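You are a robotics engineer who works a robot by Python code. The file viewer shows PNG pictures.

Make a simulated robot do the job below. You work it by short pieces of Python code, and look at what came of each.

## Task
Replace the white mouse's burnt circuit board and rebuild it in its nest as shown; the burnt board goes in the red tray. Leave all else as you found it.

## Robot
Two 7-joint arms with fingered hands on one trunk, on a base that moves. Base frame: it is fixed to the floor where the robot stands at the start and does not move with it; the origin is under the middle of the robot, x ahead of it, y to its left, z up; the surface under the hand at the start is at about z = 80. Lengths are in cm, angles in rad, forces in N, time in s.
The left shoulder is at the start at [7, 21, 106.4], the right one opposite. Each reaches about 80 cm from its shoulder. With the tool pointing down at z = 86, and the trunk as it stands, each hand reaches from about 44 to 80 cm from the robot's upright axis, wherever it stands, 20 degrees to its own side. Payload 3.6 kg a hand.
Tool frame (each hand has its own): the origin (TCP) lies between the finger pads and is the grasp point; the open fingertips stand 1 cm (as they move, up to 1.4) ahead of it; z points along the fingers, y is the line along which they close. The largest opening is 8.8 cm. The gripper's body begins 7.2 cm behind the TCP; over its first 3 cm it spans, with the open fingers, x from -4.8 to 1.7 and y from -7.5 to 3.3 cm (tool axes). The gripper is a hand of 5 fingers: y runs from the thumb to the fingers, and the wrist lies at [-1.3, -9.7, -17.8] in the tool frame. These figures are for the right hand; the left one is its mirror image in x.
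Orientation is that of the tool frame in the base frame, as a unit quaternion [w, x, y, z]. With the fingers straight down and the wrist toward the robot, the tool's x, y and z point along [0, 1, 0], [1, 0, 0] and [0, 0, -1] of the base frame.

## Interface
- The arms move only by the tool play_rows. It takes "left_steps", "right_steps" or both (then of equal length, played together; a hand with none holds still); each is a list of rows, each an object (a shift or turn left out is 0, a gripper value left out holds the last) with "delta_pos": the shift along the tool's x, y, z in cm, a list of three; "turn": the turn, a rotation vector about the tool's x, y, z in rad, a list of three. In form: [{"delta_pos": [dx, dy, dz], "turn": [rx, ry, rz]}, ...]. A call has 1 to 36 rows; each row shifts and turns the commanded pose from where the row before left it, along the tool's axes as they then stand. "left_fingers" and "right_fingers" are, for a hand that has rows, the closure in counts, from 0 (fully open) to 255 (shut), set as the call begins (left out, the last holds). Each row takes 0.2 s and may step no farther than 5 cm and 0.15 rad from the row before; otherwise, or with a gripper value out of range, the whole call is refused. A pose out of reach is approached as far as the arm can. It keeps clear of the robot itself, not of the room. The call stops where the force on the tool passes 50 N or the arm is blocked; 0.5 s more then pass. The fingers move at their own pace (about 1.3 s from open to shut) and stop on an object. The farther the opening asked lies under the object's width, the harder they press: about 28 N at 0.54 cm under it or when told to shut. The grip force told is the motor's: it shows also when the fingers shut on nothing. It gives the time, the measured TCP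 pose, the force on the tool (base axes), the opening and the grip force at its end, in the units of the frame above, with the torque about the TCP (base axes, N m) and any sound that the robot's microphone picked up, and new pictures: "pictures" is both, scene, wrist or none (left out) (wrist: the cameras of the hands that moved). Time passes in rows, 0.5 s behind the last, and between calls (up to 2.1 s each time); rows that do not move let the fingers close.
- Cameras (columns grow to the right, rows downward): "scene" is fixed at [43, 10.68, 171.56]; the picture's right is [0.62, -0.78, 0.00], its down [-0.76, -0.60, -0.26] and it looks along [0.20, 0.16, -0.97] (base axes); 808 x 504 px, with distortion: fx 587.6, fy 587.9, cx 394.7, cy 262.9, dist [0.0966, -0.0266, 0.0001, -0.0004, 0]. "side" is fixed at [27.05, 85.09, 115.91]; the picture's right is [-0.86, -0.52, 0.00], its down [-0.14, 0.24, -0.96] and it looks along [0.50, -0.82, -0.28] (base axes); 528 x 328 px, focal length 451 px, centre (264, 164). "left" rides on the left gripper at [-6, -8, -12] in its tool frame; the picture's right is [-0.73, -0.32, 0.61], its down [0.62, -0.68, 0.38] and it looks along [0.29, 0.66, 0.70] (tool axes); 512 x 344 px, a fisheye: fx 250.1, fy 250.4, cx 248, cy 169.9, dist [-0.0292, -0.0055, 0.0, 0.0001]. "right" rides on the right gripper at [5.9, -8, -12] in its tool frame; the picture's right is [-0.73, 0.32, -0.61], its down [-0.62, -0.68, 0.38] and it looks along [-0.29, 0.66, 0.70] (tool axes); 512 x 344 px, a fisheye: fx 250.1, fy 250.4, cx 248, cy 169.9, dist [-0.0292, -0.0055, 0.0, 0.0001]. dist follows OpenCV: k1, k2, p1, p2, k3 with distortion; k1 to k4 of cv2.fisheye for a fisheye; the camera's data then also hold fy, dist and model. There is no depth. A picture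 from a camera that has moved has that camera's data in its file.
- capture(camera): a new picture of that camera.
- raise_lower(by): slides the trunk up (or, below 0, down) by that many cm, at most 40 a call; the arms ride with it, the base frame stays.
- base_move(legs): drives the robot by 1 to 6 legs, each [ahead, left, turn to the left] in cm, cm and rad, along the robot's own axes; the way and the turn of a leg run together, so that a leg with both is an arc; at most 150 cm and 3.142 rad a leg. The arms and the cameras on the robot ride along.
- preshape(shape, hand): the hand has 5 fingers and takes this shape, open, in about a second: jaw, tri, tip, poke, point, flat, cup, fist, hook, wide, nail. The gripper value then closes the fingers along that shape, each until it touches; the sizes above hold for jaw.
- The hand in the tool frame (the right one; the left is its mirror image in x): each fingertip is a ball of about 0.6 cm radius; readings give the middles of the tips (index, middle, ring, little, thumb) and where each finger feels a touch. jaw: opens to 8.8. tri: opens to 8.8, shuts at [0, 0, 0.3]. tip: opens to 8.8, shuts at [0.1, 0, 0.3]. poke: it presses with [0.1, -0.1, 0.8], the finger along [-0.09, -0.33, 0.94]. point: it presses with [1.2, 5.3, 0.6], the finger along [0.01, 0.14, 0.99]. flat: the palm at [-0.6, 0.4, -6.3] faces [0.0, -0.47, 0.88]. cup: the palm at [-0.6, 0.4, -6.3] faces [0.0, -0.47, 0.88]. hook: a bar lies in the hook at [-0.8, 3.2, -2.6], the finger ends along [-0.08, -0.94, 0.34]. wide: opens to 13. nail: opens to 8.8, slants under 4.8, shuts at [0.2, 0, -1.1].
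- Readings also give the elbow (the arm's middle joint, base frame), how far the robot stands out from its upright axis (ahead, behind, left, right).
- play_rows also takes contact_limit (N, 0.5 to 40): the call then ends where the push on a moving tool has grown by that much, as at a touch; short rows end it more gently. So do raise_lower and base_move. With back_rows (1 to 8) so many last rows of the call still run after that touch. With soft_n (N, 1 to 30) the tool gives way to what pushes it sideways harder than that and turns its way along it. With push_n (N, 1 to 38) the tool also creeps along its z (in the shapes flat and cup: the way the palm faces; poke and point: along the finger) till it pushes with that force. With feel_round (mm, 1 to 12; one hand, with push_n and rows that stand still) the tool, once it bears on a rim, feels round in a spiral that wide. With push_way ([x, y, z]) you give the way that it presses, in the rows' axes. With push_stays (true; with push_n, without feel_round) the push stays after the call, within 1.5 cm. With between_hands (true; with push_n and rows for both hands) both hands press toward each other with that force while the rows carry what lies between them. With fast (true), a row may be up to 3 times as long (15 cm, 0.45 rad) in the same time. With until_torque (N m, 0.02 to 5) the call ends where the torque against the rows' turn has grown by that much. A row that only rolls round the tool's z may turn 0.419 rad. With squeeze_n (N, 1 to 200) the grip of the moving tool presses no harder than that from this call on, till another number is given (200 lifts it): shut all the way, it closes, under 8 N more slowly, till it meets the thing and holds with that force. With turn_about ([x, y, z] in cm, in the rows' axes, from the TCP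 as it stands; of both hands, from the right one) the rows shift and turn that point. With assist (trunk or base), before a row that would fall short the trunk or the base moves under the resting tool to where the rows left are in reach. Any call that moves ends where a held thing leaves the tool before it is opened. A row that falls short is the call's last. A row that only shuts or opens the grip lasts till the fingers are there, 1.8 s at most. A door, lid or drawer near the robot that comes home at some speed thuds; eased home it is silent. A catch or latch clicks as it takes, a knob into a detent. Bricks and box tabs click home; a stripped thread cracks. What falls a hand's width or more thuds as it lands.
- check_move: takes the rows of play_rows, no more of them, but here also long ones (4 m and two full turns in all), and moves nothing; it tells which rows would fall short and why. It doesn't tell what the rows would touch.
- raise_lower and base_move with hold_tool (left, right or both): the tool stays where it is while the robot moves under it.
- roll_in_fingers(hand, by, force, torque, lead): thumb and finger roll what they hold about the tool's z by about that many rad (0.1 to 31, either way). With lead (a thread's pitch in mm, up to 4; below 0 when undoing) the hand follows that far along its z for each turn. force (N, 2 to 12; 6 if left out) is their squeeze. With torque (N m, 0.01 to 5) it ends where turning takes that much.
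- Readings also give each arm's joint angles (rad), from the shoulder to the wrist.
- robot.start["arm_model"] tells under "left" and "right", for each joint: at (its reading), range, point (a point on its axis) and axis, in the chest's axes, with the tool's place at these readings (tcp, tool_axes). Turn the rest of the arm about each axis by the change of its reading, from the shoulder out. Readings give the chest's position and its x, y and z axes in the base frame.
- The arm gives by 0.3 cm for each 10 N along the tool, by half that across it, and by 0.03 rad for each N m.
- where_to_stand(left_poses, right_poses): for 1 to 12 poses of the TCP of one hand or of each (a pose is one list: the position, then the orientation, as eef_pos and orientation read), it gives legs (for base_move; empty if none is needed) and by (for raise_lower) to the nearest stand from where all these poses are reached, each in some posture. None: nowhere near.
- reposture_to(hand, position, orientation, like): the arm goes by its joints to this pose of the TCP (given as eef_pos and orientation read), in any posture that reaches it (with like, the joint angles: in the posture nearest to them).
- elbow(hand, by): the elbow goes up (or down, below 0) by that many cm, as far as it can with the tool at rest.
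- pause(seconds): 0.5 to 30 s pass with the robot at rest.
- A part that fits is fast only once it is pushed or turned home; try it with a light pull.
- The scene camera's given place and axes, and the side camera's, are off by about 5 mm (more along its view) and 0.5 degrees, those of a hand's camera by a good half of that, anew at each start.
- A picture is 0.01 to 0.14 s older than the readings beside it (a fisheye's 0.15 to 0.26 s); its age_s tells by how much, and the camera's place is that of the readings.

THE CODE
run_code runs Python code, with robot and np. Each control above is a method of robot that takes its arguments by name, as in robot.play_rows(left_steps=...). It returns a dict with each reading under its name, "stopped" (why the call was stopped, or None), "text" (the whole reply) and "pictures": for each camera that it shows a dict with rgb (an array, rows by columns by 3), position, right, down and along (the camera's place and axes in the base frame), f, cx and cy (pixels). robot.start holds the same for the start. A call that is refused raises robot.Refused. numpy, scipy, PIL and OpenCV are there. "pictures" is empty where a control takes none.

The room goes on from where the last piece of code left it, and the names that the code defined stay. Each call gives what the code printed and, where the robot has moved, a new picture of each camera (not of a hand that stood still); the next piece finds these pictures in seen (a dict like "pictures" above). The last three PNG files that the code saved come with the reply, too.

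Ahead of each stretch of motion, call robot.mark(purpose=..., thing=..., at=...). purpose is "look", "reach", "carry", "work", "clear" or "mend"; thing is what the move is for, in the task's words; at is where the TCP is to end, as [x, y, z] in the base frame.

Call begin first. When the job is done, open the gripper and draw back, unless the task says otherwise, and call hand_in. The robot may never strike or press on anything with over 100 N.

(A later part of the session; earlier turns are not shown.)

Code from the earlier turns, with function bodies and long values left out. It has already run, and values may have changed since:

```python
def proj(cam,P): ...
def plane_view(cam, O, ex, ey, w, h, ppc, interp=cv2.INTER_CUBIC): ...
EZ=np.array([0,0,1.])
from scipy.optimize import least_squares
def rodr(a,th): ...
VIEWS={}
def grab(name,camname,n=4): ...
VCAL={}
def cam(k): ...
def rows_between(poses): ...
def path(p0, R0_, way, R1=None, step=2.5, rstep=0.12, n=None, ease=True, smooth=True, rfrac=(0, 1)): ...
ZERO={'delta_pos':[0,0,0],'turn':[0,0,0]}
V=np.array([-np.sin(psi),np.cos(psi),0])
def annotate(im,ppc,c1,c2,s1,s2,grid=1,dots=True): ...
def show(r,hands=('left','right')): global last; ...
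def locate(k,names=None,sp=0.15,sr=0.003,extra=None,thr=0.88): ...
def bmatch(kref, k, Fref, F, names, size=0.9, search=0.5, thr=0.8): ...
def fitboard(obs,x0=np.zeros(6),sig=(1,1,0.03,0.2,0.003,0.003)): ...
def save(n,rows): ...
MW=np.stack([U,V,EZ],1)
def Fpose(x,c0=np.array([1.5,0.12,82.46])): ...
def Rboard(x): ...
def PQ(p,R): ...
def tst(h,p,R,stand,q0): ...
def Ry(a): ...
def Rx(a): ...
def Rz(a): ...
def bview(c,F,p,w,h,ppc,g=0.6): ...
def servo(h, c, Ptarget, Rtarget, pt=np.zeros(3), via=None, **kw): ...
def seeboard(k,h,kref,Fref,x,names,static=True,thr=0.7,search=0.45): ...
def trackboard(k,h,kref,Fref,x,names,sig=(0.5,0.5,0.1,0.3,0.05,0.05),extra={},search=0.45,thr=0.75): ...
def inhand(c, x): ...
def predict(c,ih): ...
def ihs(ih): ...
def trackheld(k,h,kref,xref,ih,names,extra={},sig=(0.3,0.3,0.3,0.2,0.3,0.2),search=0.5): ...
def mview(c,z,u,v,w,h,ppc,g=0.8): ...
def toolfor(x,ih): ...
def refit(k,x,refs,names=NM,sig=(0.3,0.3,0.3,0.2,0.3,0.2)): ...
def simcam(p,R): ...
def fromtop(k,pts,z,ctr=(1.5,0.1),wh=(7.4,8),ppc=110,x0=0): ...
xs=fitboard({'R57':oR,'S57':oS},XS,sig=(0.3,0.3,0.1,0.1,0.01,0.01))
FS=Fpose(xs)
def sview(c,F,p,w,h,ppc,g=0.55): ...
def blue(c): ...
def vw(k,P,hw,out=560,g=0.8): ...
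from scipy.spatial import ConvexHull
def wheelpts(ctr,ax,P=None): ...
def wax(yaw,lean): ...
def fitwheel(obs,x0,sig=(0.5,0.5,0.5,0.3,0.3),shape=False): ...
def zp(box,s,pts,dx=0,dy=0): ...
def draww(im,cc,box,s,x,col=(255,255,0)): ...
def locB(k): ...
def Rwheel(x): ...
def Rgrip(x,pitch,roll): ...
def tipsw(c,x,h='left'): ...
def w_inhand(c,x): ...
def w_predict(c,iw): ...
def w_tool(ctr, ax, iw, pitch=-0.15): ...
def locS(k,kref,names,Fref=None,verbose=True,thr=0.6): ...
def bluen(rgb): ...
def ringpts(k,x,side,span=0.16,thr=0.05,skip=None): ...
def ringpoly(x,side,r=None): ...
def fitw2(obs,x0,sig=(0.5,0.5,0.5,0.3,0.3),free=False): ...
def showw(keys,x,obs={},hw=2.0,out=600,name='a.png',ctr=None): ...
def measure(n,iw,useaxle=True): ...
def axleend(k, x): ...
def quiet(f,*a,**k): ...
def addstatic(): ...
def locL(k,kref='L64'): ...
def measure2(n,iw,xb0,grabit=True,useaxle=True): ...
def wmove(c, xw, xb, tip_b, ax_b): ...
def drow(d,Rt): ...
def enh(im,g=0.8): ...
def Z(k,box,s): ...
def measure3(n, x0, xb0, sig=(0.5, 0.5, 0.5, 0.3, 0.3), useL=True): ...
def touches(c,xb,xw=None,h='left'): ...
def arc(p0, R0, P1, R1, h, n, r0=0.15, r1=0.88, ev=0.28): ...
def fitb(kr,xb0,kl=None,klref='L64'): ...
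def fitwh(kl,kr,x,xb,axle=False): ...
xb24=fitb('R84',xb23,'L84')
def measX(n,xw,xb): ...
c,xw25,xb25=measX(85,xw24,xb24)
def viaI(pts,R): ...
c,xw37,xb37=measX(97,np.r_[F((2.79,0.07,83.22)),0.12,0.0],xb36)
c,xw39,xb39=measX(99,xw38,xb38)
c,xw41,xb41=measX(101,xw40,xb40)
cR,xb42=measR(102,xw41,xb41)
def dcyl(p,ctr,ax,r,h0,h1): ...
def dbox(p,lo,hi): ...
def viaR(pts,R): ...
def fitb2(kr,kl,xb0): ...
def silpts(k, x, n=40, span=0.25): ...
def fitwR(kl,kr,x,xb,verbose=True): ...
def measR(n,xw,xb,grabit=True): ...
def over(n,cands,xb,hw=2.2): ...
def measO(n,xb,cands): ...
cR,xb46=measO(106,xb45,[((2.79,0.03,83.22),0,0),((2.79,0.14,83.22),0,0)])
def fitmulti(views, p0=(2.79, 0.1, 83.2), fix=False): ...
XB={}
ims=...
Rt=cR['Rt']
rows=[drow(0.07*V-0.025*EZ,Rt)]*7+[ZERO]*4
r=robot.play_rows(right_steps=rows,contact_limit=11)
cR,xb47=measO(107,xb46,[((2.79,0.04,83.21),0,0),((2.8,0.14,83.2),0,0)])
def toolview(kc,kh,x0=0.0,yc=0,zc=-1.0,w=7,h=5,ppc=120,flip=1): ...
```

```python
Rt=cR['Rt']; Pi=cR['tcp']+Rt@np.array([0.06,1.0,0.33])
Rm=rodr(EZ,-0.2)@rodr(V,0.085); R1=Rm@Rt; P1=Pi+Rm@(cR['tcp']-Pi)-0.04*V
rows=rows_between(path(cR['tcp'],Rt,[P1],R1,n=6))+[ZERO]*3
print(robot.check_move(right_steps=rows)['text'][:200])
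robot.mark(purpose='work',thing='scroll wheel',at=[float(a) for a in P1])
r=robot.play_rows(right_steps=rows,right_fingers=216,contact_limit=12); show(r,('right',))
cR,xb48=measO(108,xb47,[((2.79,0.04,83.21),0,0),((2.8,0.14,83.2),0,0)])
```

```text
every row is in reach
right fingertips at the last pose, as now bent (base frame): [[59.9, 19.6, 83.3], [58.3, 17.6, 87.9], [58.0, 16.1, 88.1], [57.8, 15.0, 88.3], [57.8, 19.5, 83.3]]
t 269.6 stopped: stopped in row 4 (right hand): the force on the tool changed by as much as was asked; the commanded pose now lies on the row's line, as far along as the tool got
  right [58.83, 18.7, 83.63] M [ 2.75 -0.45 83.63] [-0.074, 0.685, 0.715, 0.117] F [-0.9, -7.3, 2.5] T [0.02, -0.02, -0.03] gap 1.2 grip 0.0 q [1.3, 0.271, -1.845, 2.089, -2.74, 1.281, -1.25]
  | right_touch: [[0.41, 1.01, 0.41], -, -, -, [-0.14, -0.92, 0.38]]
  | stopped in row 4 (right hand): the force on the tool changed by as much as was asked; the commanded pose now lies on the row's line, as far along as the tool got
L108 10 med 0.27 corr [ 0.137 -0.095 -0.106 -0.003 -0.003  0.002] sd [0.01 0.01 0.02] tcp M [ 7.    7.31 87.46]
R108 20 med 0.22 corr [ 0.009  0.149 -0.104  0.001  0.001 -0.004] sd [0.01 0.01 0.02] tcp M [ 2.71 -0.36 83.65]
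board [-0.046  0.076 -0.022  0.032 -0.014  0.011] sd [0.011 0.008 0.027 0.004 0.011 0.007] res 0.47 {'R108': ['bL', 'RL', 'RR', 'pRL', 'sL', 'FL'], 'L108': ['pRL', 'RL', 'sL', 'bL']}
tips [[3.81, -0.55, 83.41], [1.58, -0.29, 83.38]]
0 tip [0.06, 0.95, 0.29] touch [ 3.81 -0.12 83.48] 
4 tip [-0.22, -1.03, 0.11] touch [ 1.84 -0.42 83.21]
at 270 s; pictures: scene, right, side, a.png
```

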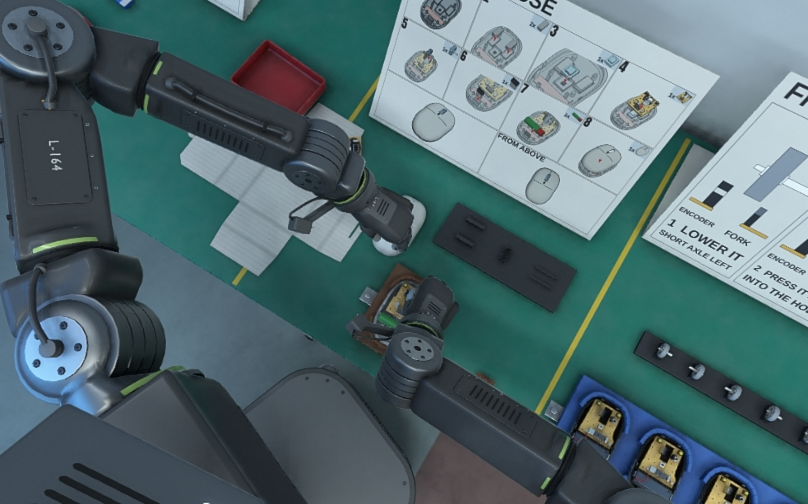

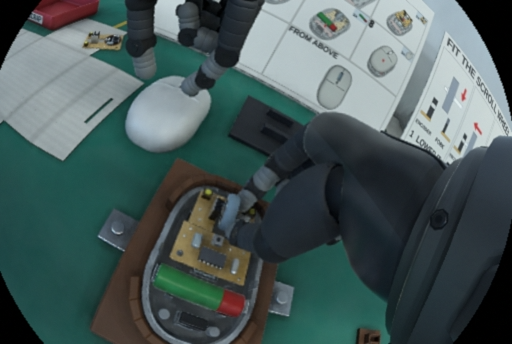

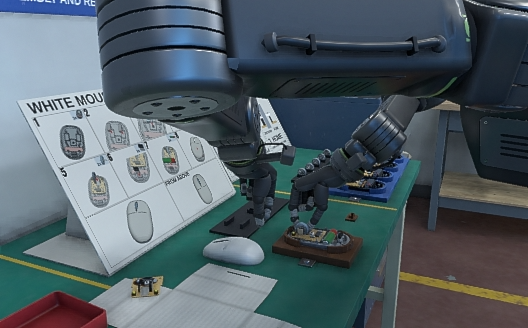

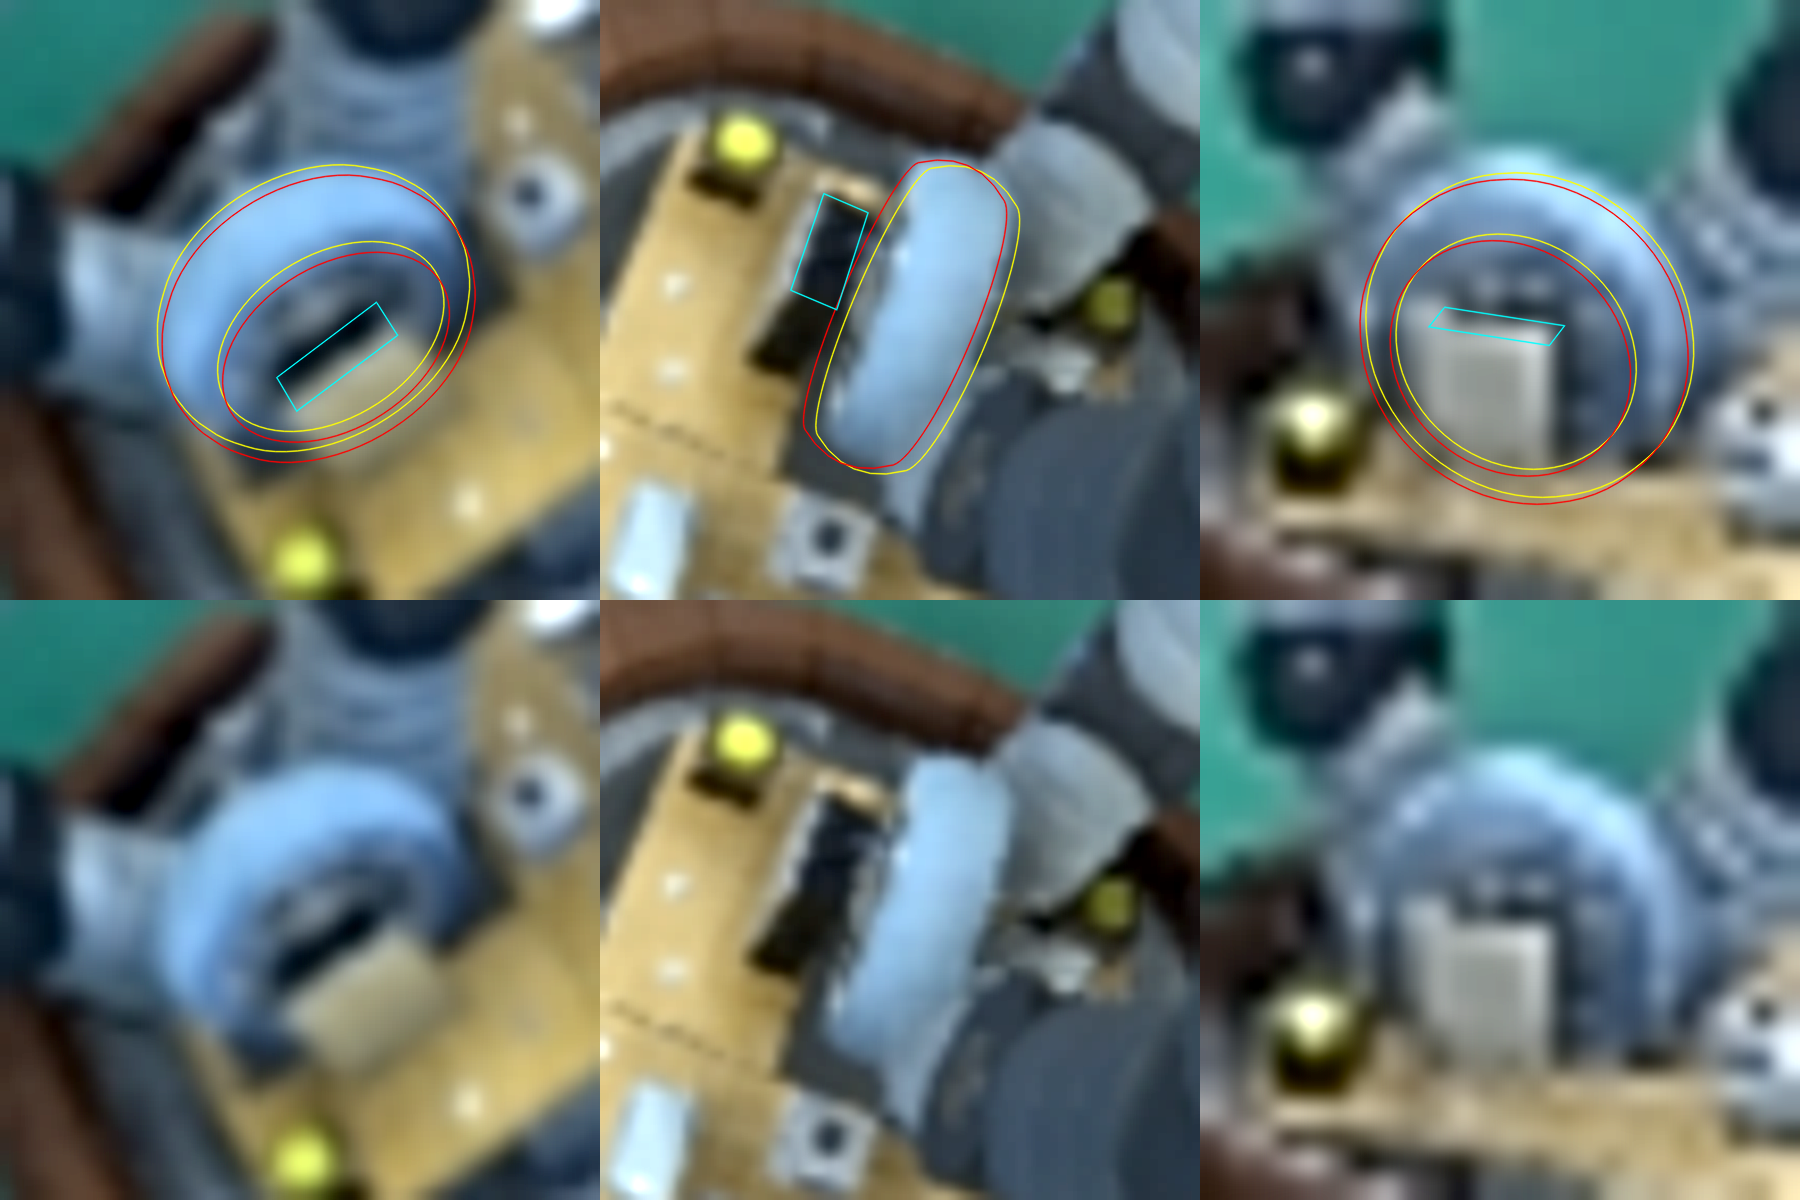

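```python
import inspect
cands=[((2.79,0.04,83.21),0,0),((2.8,0.14,83.2),0,0)]
cR,xb48=measO(109,xb48,cands)
print(xb48)
print(last['text'])
```

```text
L109 10 med 0.27 corr [ 0.137 -0.094 -0.106 -0.003 -0.003  0.002] sd [0.01 0.01 0.02] tcp M [ 7.    7.31 87.46]
R109 20 med 0.22 corr [ 0.009  0.149 -0.104  0.001  0.001 -0.004] sd [0.01 0.01 0.02] tcp M [ 2.71 -0.36 83.65]
board [-0.053  0.075 -0.007  0.03  -0.024  0.014] sd [0.011 0.008 0.027 0.004 0.011 0.007] res 0.44 {'R109': ['bL', 'RL', 'RR', 'pRL', 'sL', 'FL'], 'L109': ['pRL', 'RL', 'sL', 'bL']}
tips [[3.81, -0.55, 83.39], [1.58, -0.3, 83.36]]
0 tip [0.06, 0.95, 0.29] touch [ 3.81 -0.12 83.46] 
4 tip [-0.22, -1.03, 0.11] touch [ 1.85 -0.42 83.19] 
[-0.05300793  0.07508763 -0.00664795  0.02956021 -0.02390965  0.01360523]
t: 269.6
left_eef_pos: [61.99, 27.01, 87.57]
left_orientation: [0.003, 0.993, 0.117, -0.002]
left_contact_force: [-1.1, 0.1, -0.2]
left_wrist_torque: [-0.02, 0.05, -0.02]
left_finger_gap: 1.82
left_gripper_force: 0.0
left_shape: tip
left_fingertips: [[-0.12, 1.56, 0.28], [0.78, -0.3, -3.87], [1.95, -0.56, -4.69], [3.04, -0.71, -5.22], [-0.08, -1.57, 0.31]]
left_joint angles: [1.77, 1.241, -2.131, 2.218, 1.527, -0.592, -0.211]
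left_elbow: [48.44, 61.3, 115.18]
right_eef_pos: [58.83, 18.7, 83.63]
right_orientation: [-0.074, 0.685, 0.715, 0.117]
right_contact_force: [-0.9, -7.3, 2.5]
right_wrist_torque: [0.02, -0.02, -0.03]
right_finger_gap: 1.2
right_gripper_force: 0.0
right_shape: tip
right_fingertips: [[0.06, 0.95, 0.29], [-0.72, -0.22, -4.78], [-2.03, -0.38, -5.42], [-3.1, -0.54, -5.77], [-0.22, -1.03, 0.11]]
right_touch: [[0.41, 1.01, 0.41], -, -, -, [-0.14, -0.92, 0.38]]
right_joint angles: [1.3, 0.271, -1.845, 2.089, -2.74, 1.281, -1.25]
right_elbow: [48.01, -16.43, 105.64]
right joints allow a turn about the tool's z of: [6.283, -2.269]
trunk travel left (down, up): [-68.1, 25.9]
robot x, y, heading: [18.56, 17.83, -0.224]
stands out: [45.7, 26.7, 56.4, 33.1]
chest position: [19.18, 17.67, 114.42]
chest axes: [[0.9752, -0.2215, -0.0024], [0.2215, 0.9752, 0.0004], [0.0022, -0.0009, 1.0]]
stopped in row 4 (right hand): the force on the tool changed by as much as was asked; the commanded pose now lies on the row's line, as far along as the tool got
at 270 s; pictures: a.png
```

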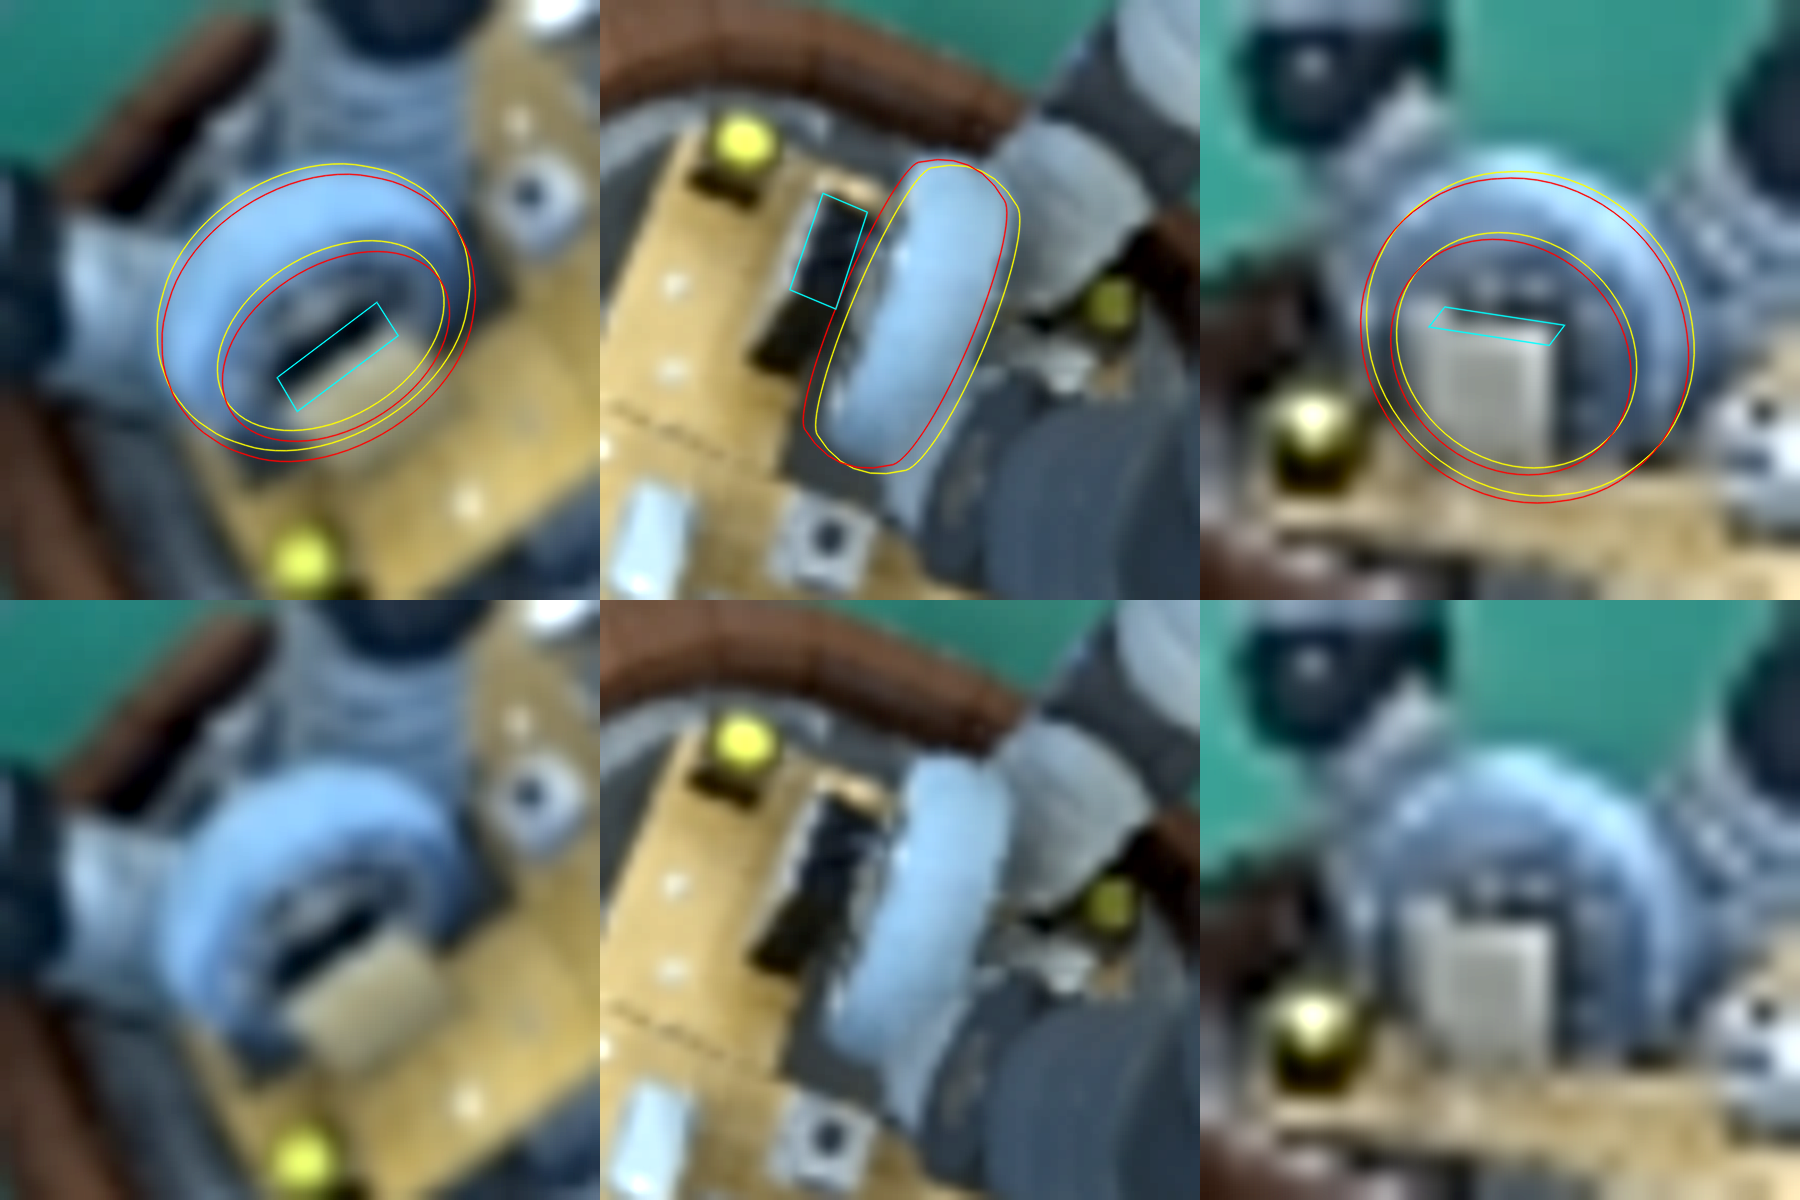

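```python
grab('S109','scene',n=6)
from PIL import Image
Image.fromarray(VIEWS['S109']['rgb']).resize((1616,1008),Image.LANCZOS).save('a.png')
Image.fromarray(VIEWS['R109']['rgb']).resize((1536,1032),Image.LANCZOS).save('b.png')
Image.fromarray(VIEWS['D109']['rgb']).resize((1584,984),Image.LANCZOS).save('c.png')
print(list(VIEWS.keys()))
```

```text
['S0', 'D0', 'R0', 'L0', 'L1', 'R1', 'S1', 'D1', 'L2', 'S2', 'L3', 'D3', 'L4', 'D4', 'R5', 'L5', 'S5', 'R6', 'L6', 'R7', 'L7', 'R8', 'L8', 'R9', 'L9', 'Lcov', 'R10', 'L10', 'R11', 'L11', 'D11', 'S12', 'R12', 'L12', 'D12', 'L13', 'R13', 'L14', 'L15', 'R15', 'D15', 'S15', 'L16', 'R16', 'S16', 'D16', 'L17', 'D17', 'R17', 'L18', 'D18', 'R18', 'Lwh', 'Dwh', 'L19', 'D19', 'L20', 'D20', 'L21', 'L22', 'D22', 'L23', 'D23', 'L24', 'D24', 'L25', 'L26', 'D26', 'L27', 'D27', 'L28', 'D28', 'L29', 'D29', 'L30', 'L31', 'L32', 'L33', 'D33', 'L34', 'R34', 'D34', 'S34', 'L35', 'D35', 'L35b', 'L36', 'D36', 'L37', 'D37', 'L38', 'D38', 'L39', 'D39', 'L40', 'D40', 'R40', 'S40', 'L41', 'R41', 'D41', 'S41', 'R42', 'L42', 'D42', 'S42', 'R43', 'D43', 'R44', 'S44', 'R45', 'R46', 'R47', 'S47', 'R48', 'D48', 'S48', 'R49', 'R50', 'R51', 'R52', 'R53', 'R54', 'R55', 'R56', 'R57', 'S57', 'L58', 'D58', 'S58', 'L59', 'R59', 'L60', 'D60', 'L61', 'D61', 'L62', 'D62', 'S62', 'L63', 'D63', 'R63', 'L64', 'R64', 'D64', 'L65', 'R65', 'D65', 'L66', 'R66', 'D66', 'L67', 'R67', 'D67', 'L68', 'R68', 'D68', 'L69', 'R69', 'D69', 'L70', 'R70', 'D70', 'S70', 'L71', 'R71', 'D71', 'L72', 'R72', 'D72', 'L73', 'R73', 'D73', 'L74', 'R74', 'D74', 'L75', 'R75', 'D75', 'L76', 'R76', 'D76', 'L77', 'R77', 'D77', 'L78', 'R78', 'D78', 'L79', 'R79', 'D79', 'L80', 'R80', 'D80', 'L81', 'R81', 'D81', 'L82', 'R82', 'D82', 'L83', 'R83', 'D83', 'L84', 'R84', 'D84', 'L85', 'R85', 'D85', 'L86',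 'R86', 'D86', 'L87', 'R87', 'D87', 'L88', 'R88', 'D88', 'L89', 'R89', 'D89', 'L90', 'R90', 'D90', 'L91', 'R91', 'D91', 'L92', 'R92', 'D92', 'L93', 'R93', 'D93', 'L94', 'R94', 'D94', 'L95', 'R95', 'D95', 'L96', 'R96', 'D96', 'L97', 'R97', 'D97', 'L98', 'R98', 'D98', 'L99', 'R99', 'D99', 'L100', 'R100', 'D100', 'L101', 'R101', 'D101', 'L102', 'R102', 'D102', 'L103', 'R103', 'D103', 'L104', 'R104', 'D104', 'L105', 'R105', 'D105', 'L106', 'R106', 'D106', 'L107', 'R107', 'D107', 'L108', 'R108', 'D108', 'L109', 'R109', 'D109', 'S109']
at 270 s; pictures: a.png, b.png, c.png
```

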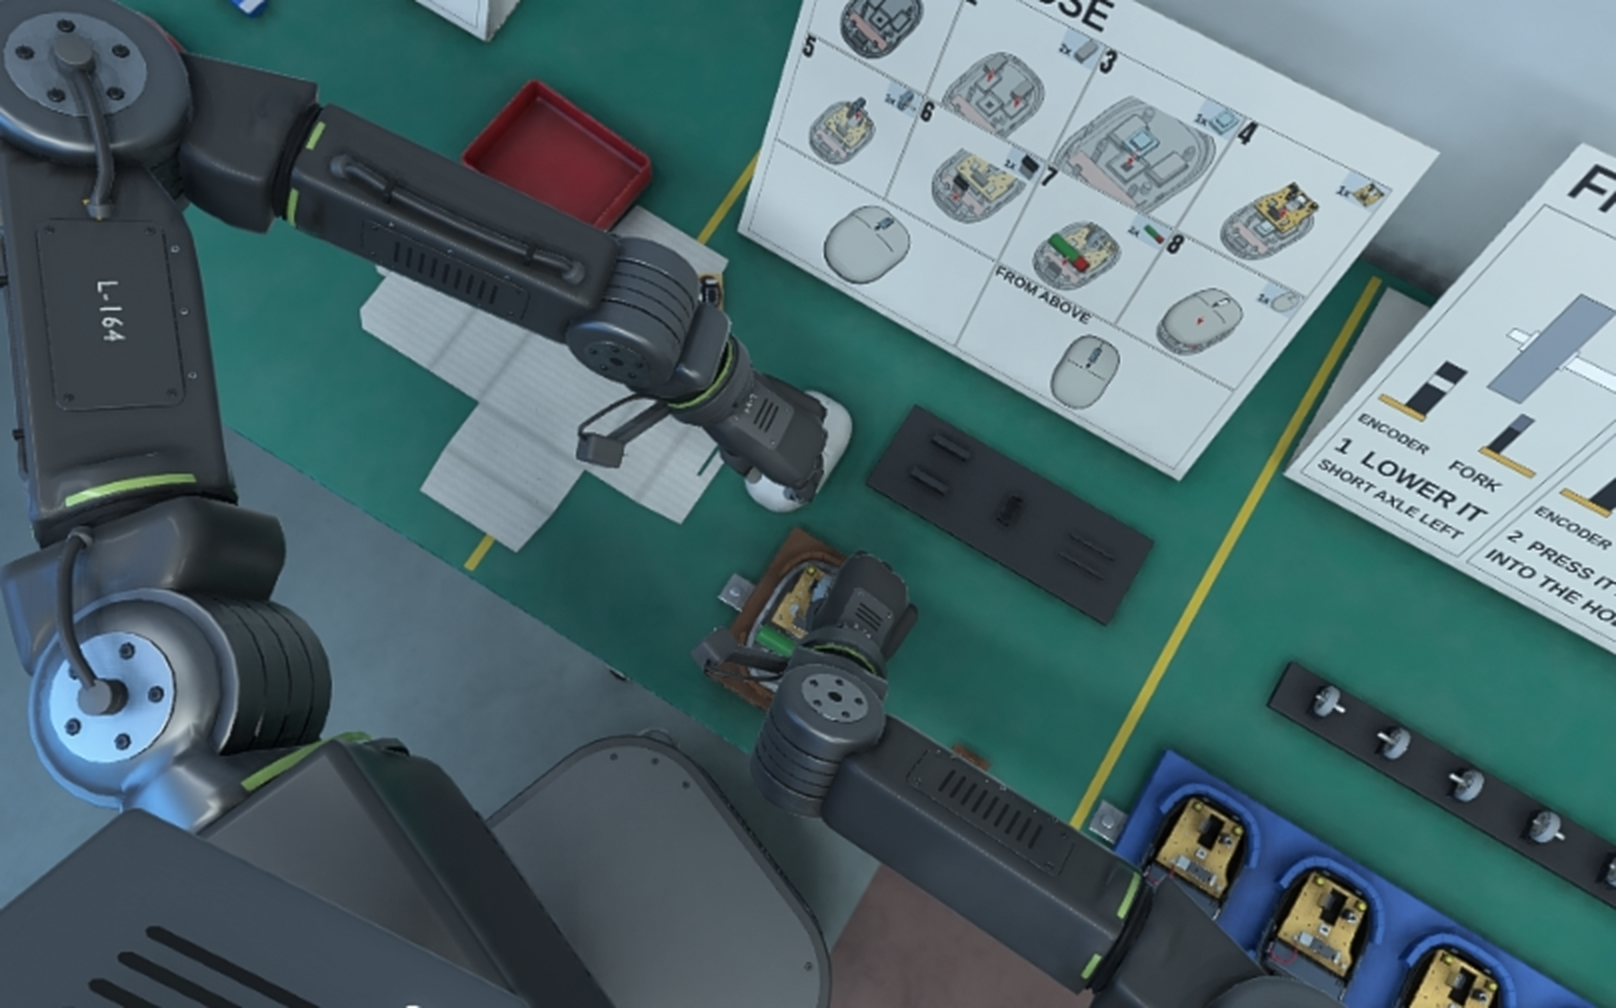

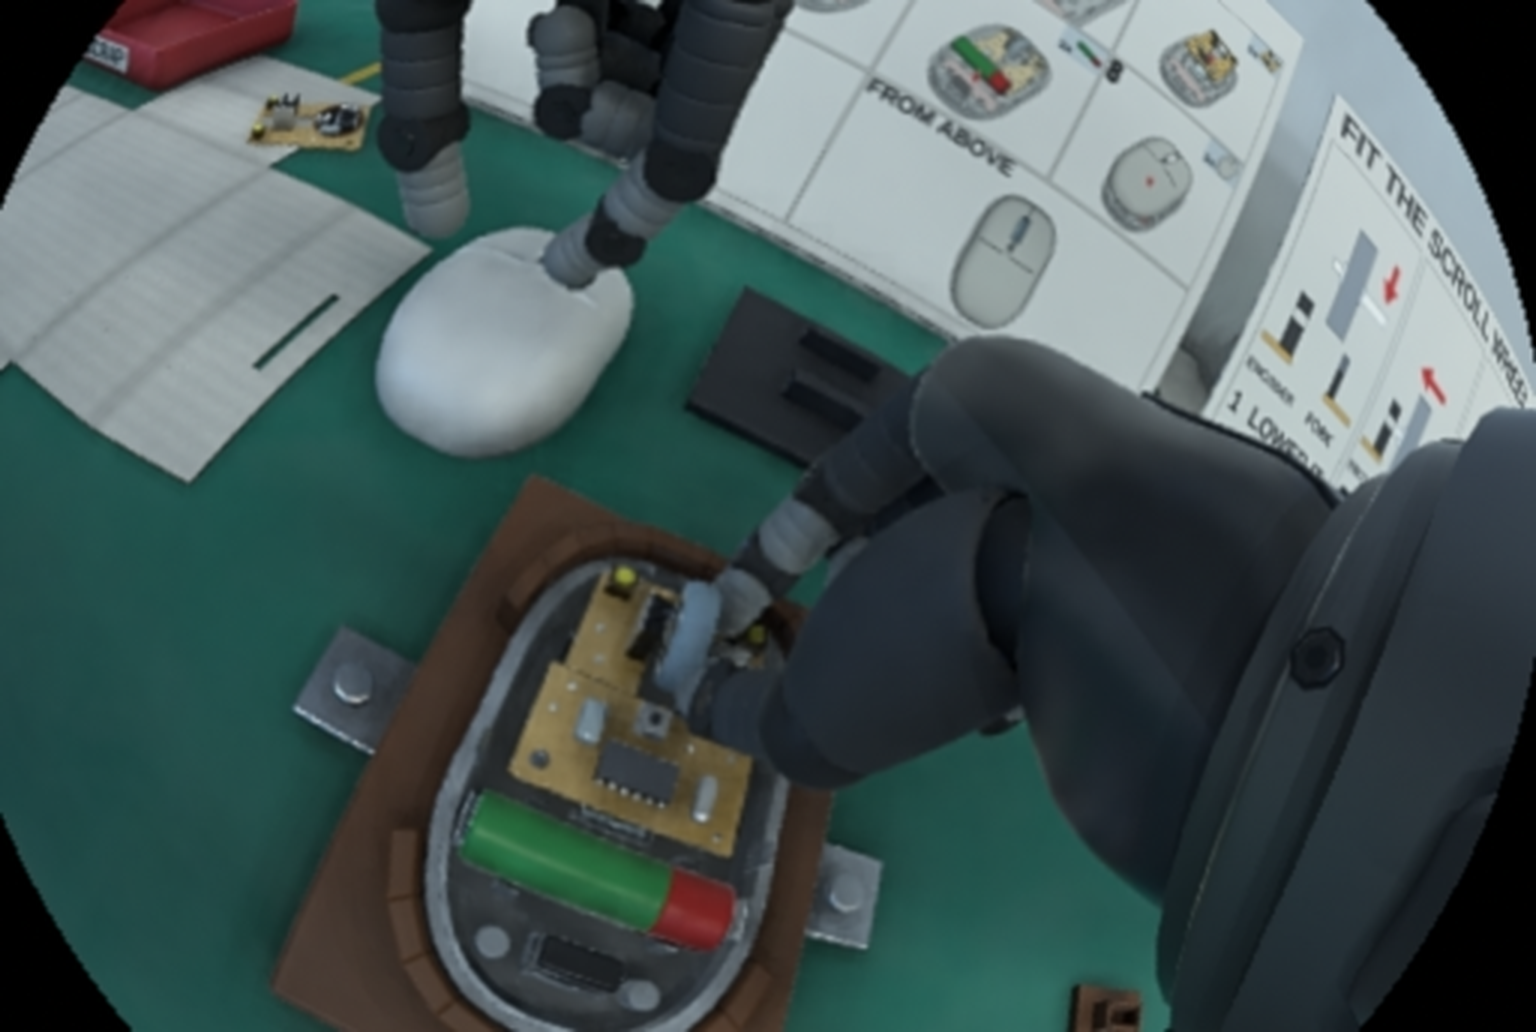

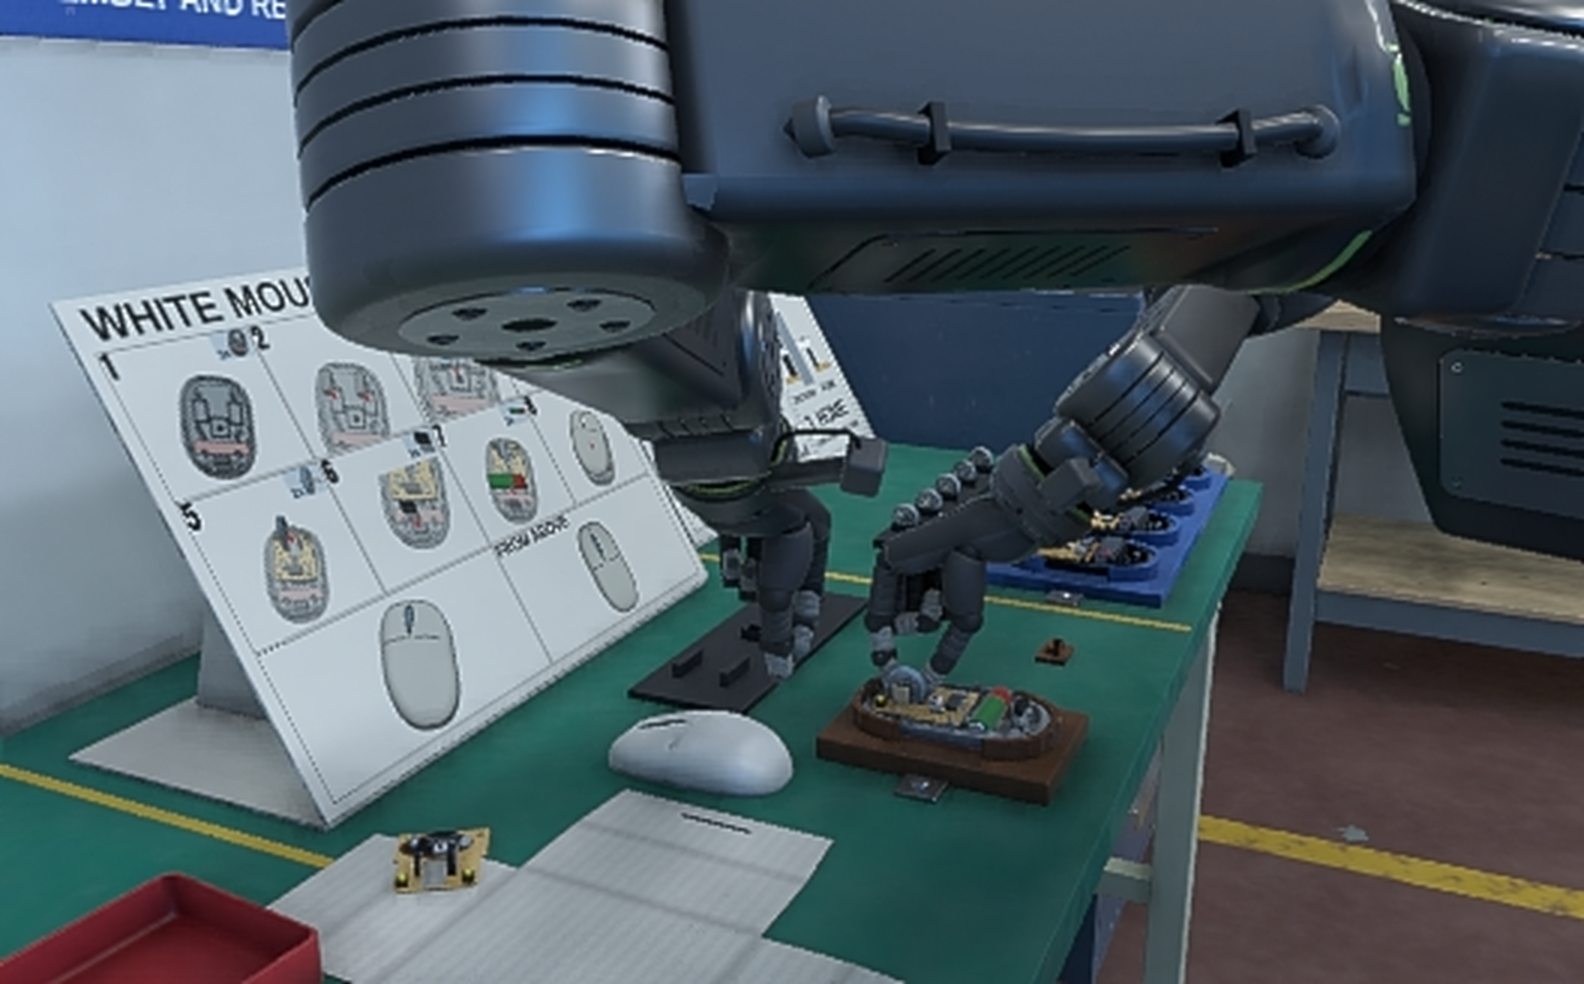

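```python
ks=['R0','R1','R5','R34','R42','R44','R45','R59','R63']
ims=[np.array(Image.fromarray(VIEWS[k]['rgb']).resize((600,403),Image.LANCZOS)) for k in ks]
save('a.png',[ims[0:3],ims[3:6],ims[6:9]])
ks=['D0','D1','D3','D34','D42','D48']
ims=[np.array(Image.fromarray(VIEWS[k]['rgb']).resize((600,373),Image.LANCZOS)) for k in ks]
save('b.png',[ims[0:3],ims[3:6]])
```

```text
at 270 s; pictures: a.png, b.png
```

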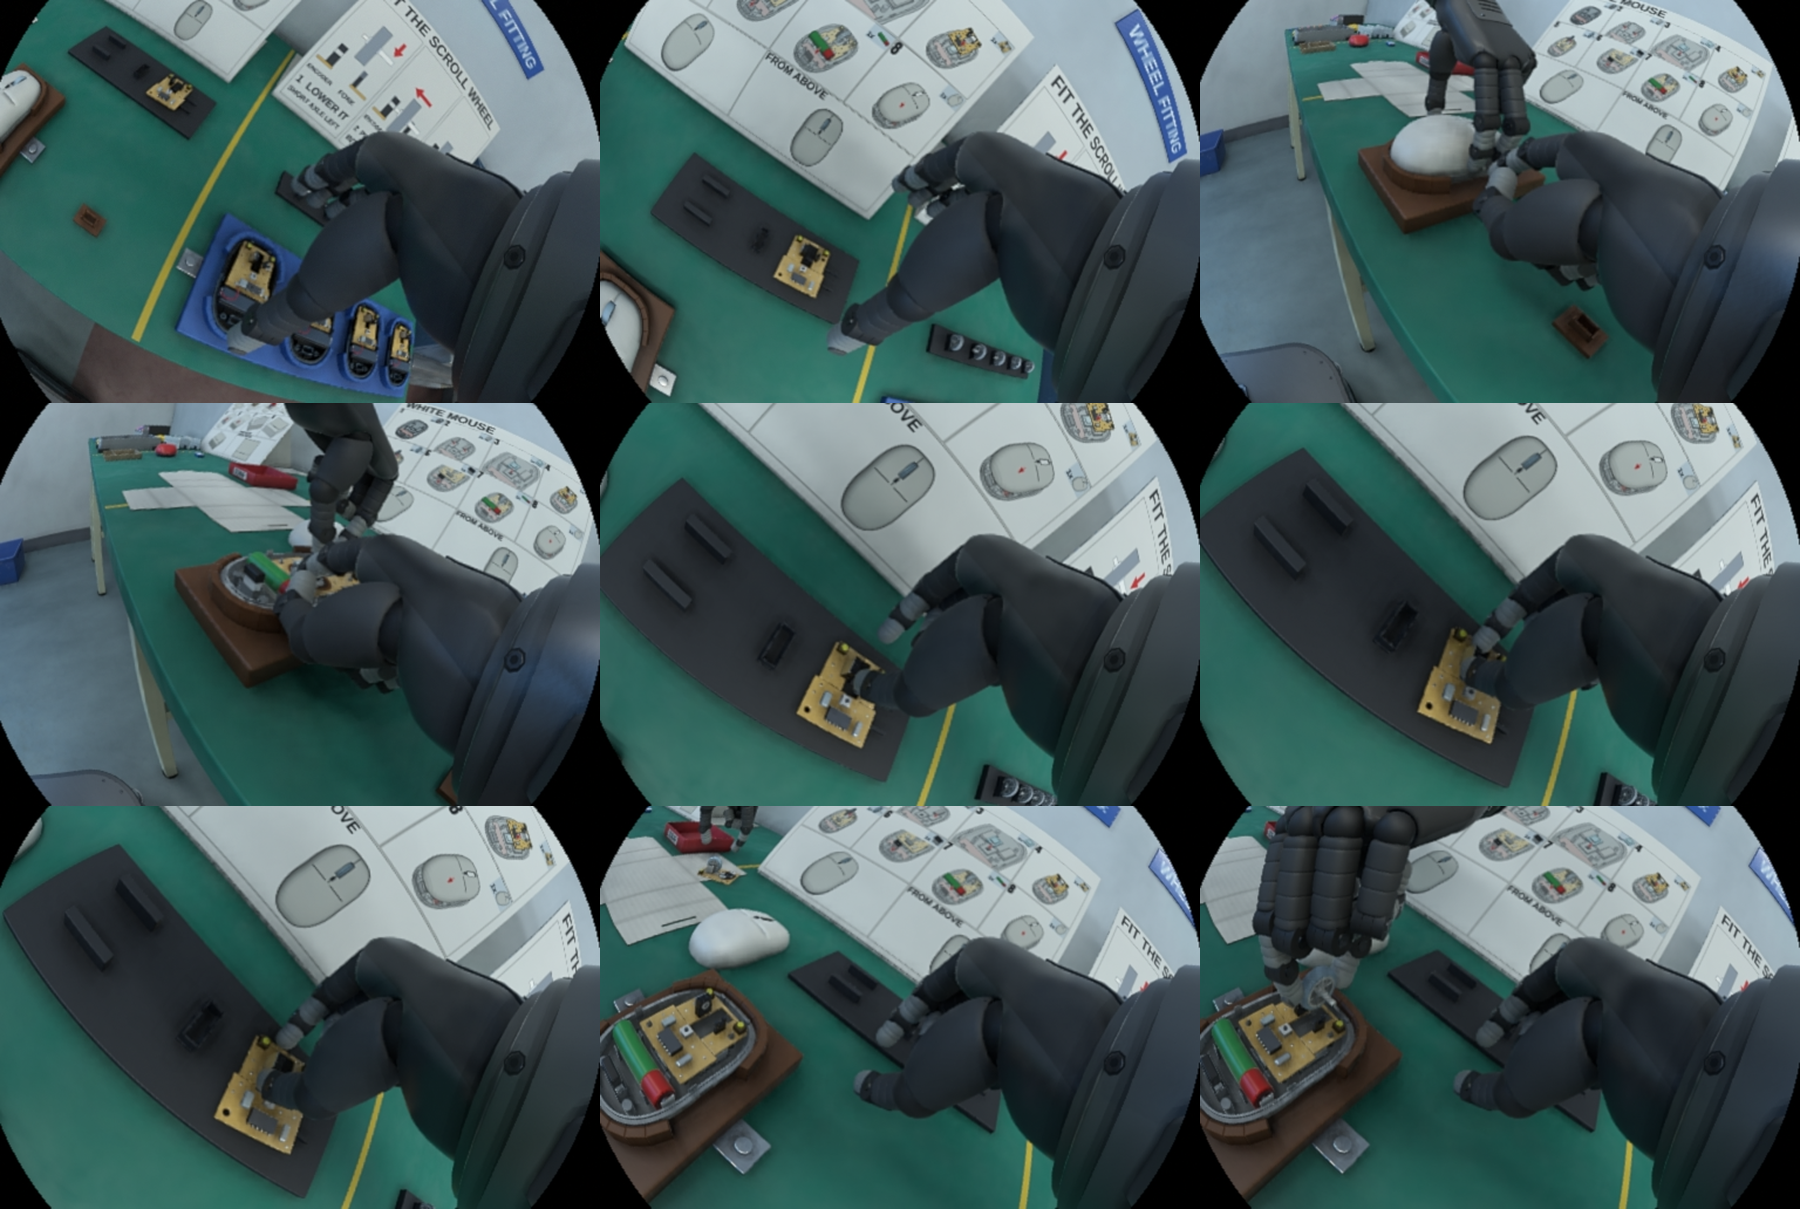

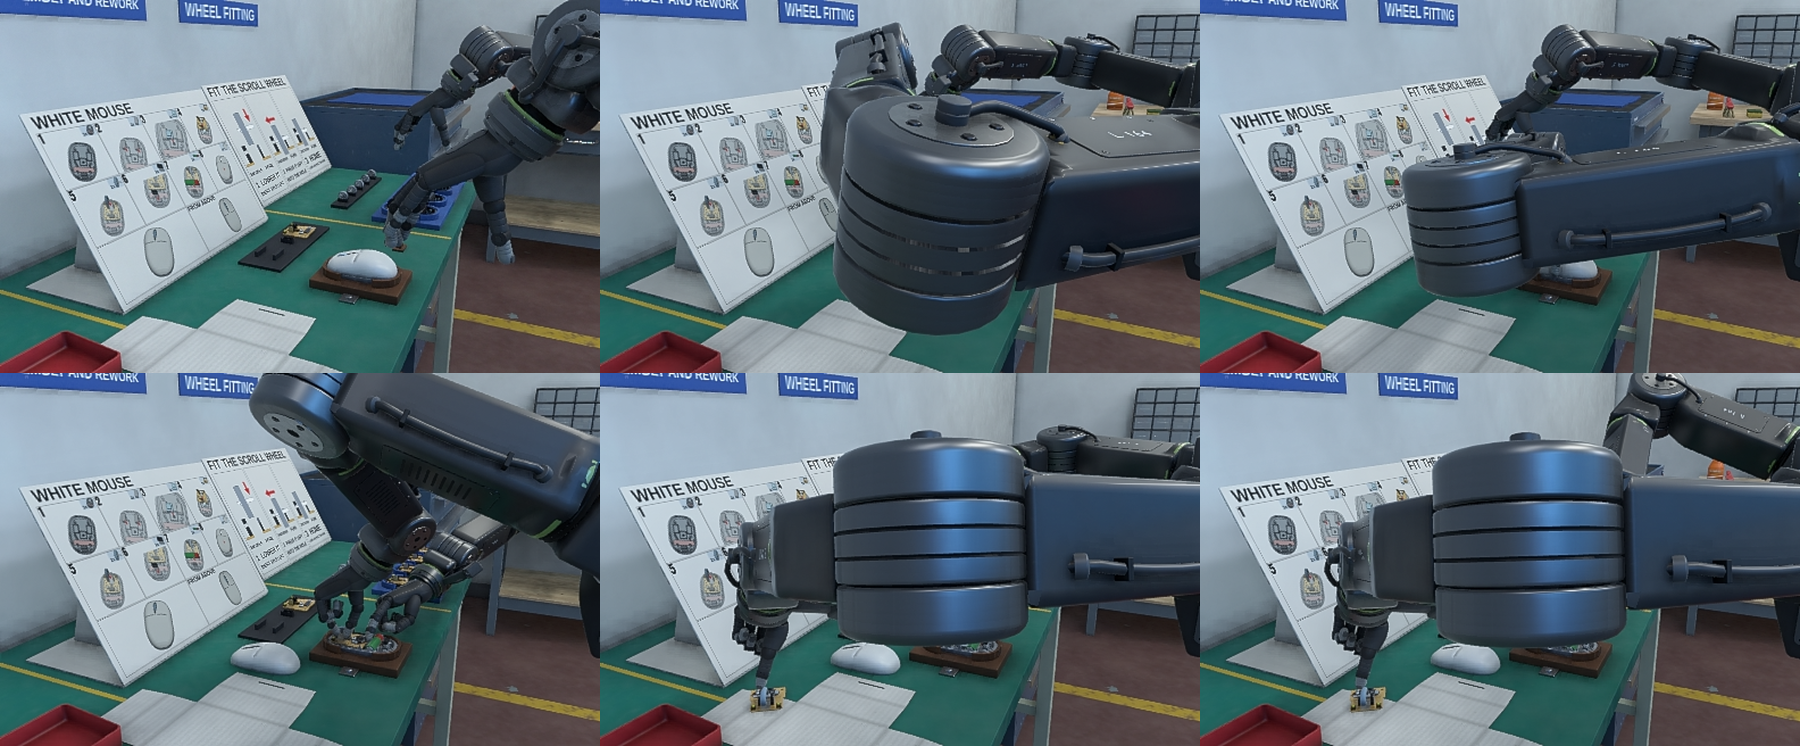

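```python
F=Fpose(xb48)
ims=[]
for k in ('L109','R109','D109','S109'):
    cc,b2,s2,im=vw(k,F((2.6,-0.3,83.4)),3.6,850,0.8)
    ims.append(enh(im,0.9))
save('a.png',[ims[:2],ims[2:]])
Rt=cR['Rt']; print('tool axes in M', (MW.T@Rt).round(3))
print(MW)
```

```text
tool axes in M [[ 0.069  0.994  0.085]
 [ 0.962 -0.089  0.26 ]
 [ 0.266  0.064 -0.962]]
[[ 0.99280864 -0.11971221  0.        ]
 [ 0.11971221  0.99280864  0.        ]
 [ 0.          0.          1.        ]]
at 270 s; pictures: a.png
```

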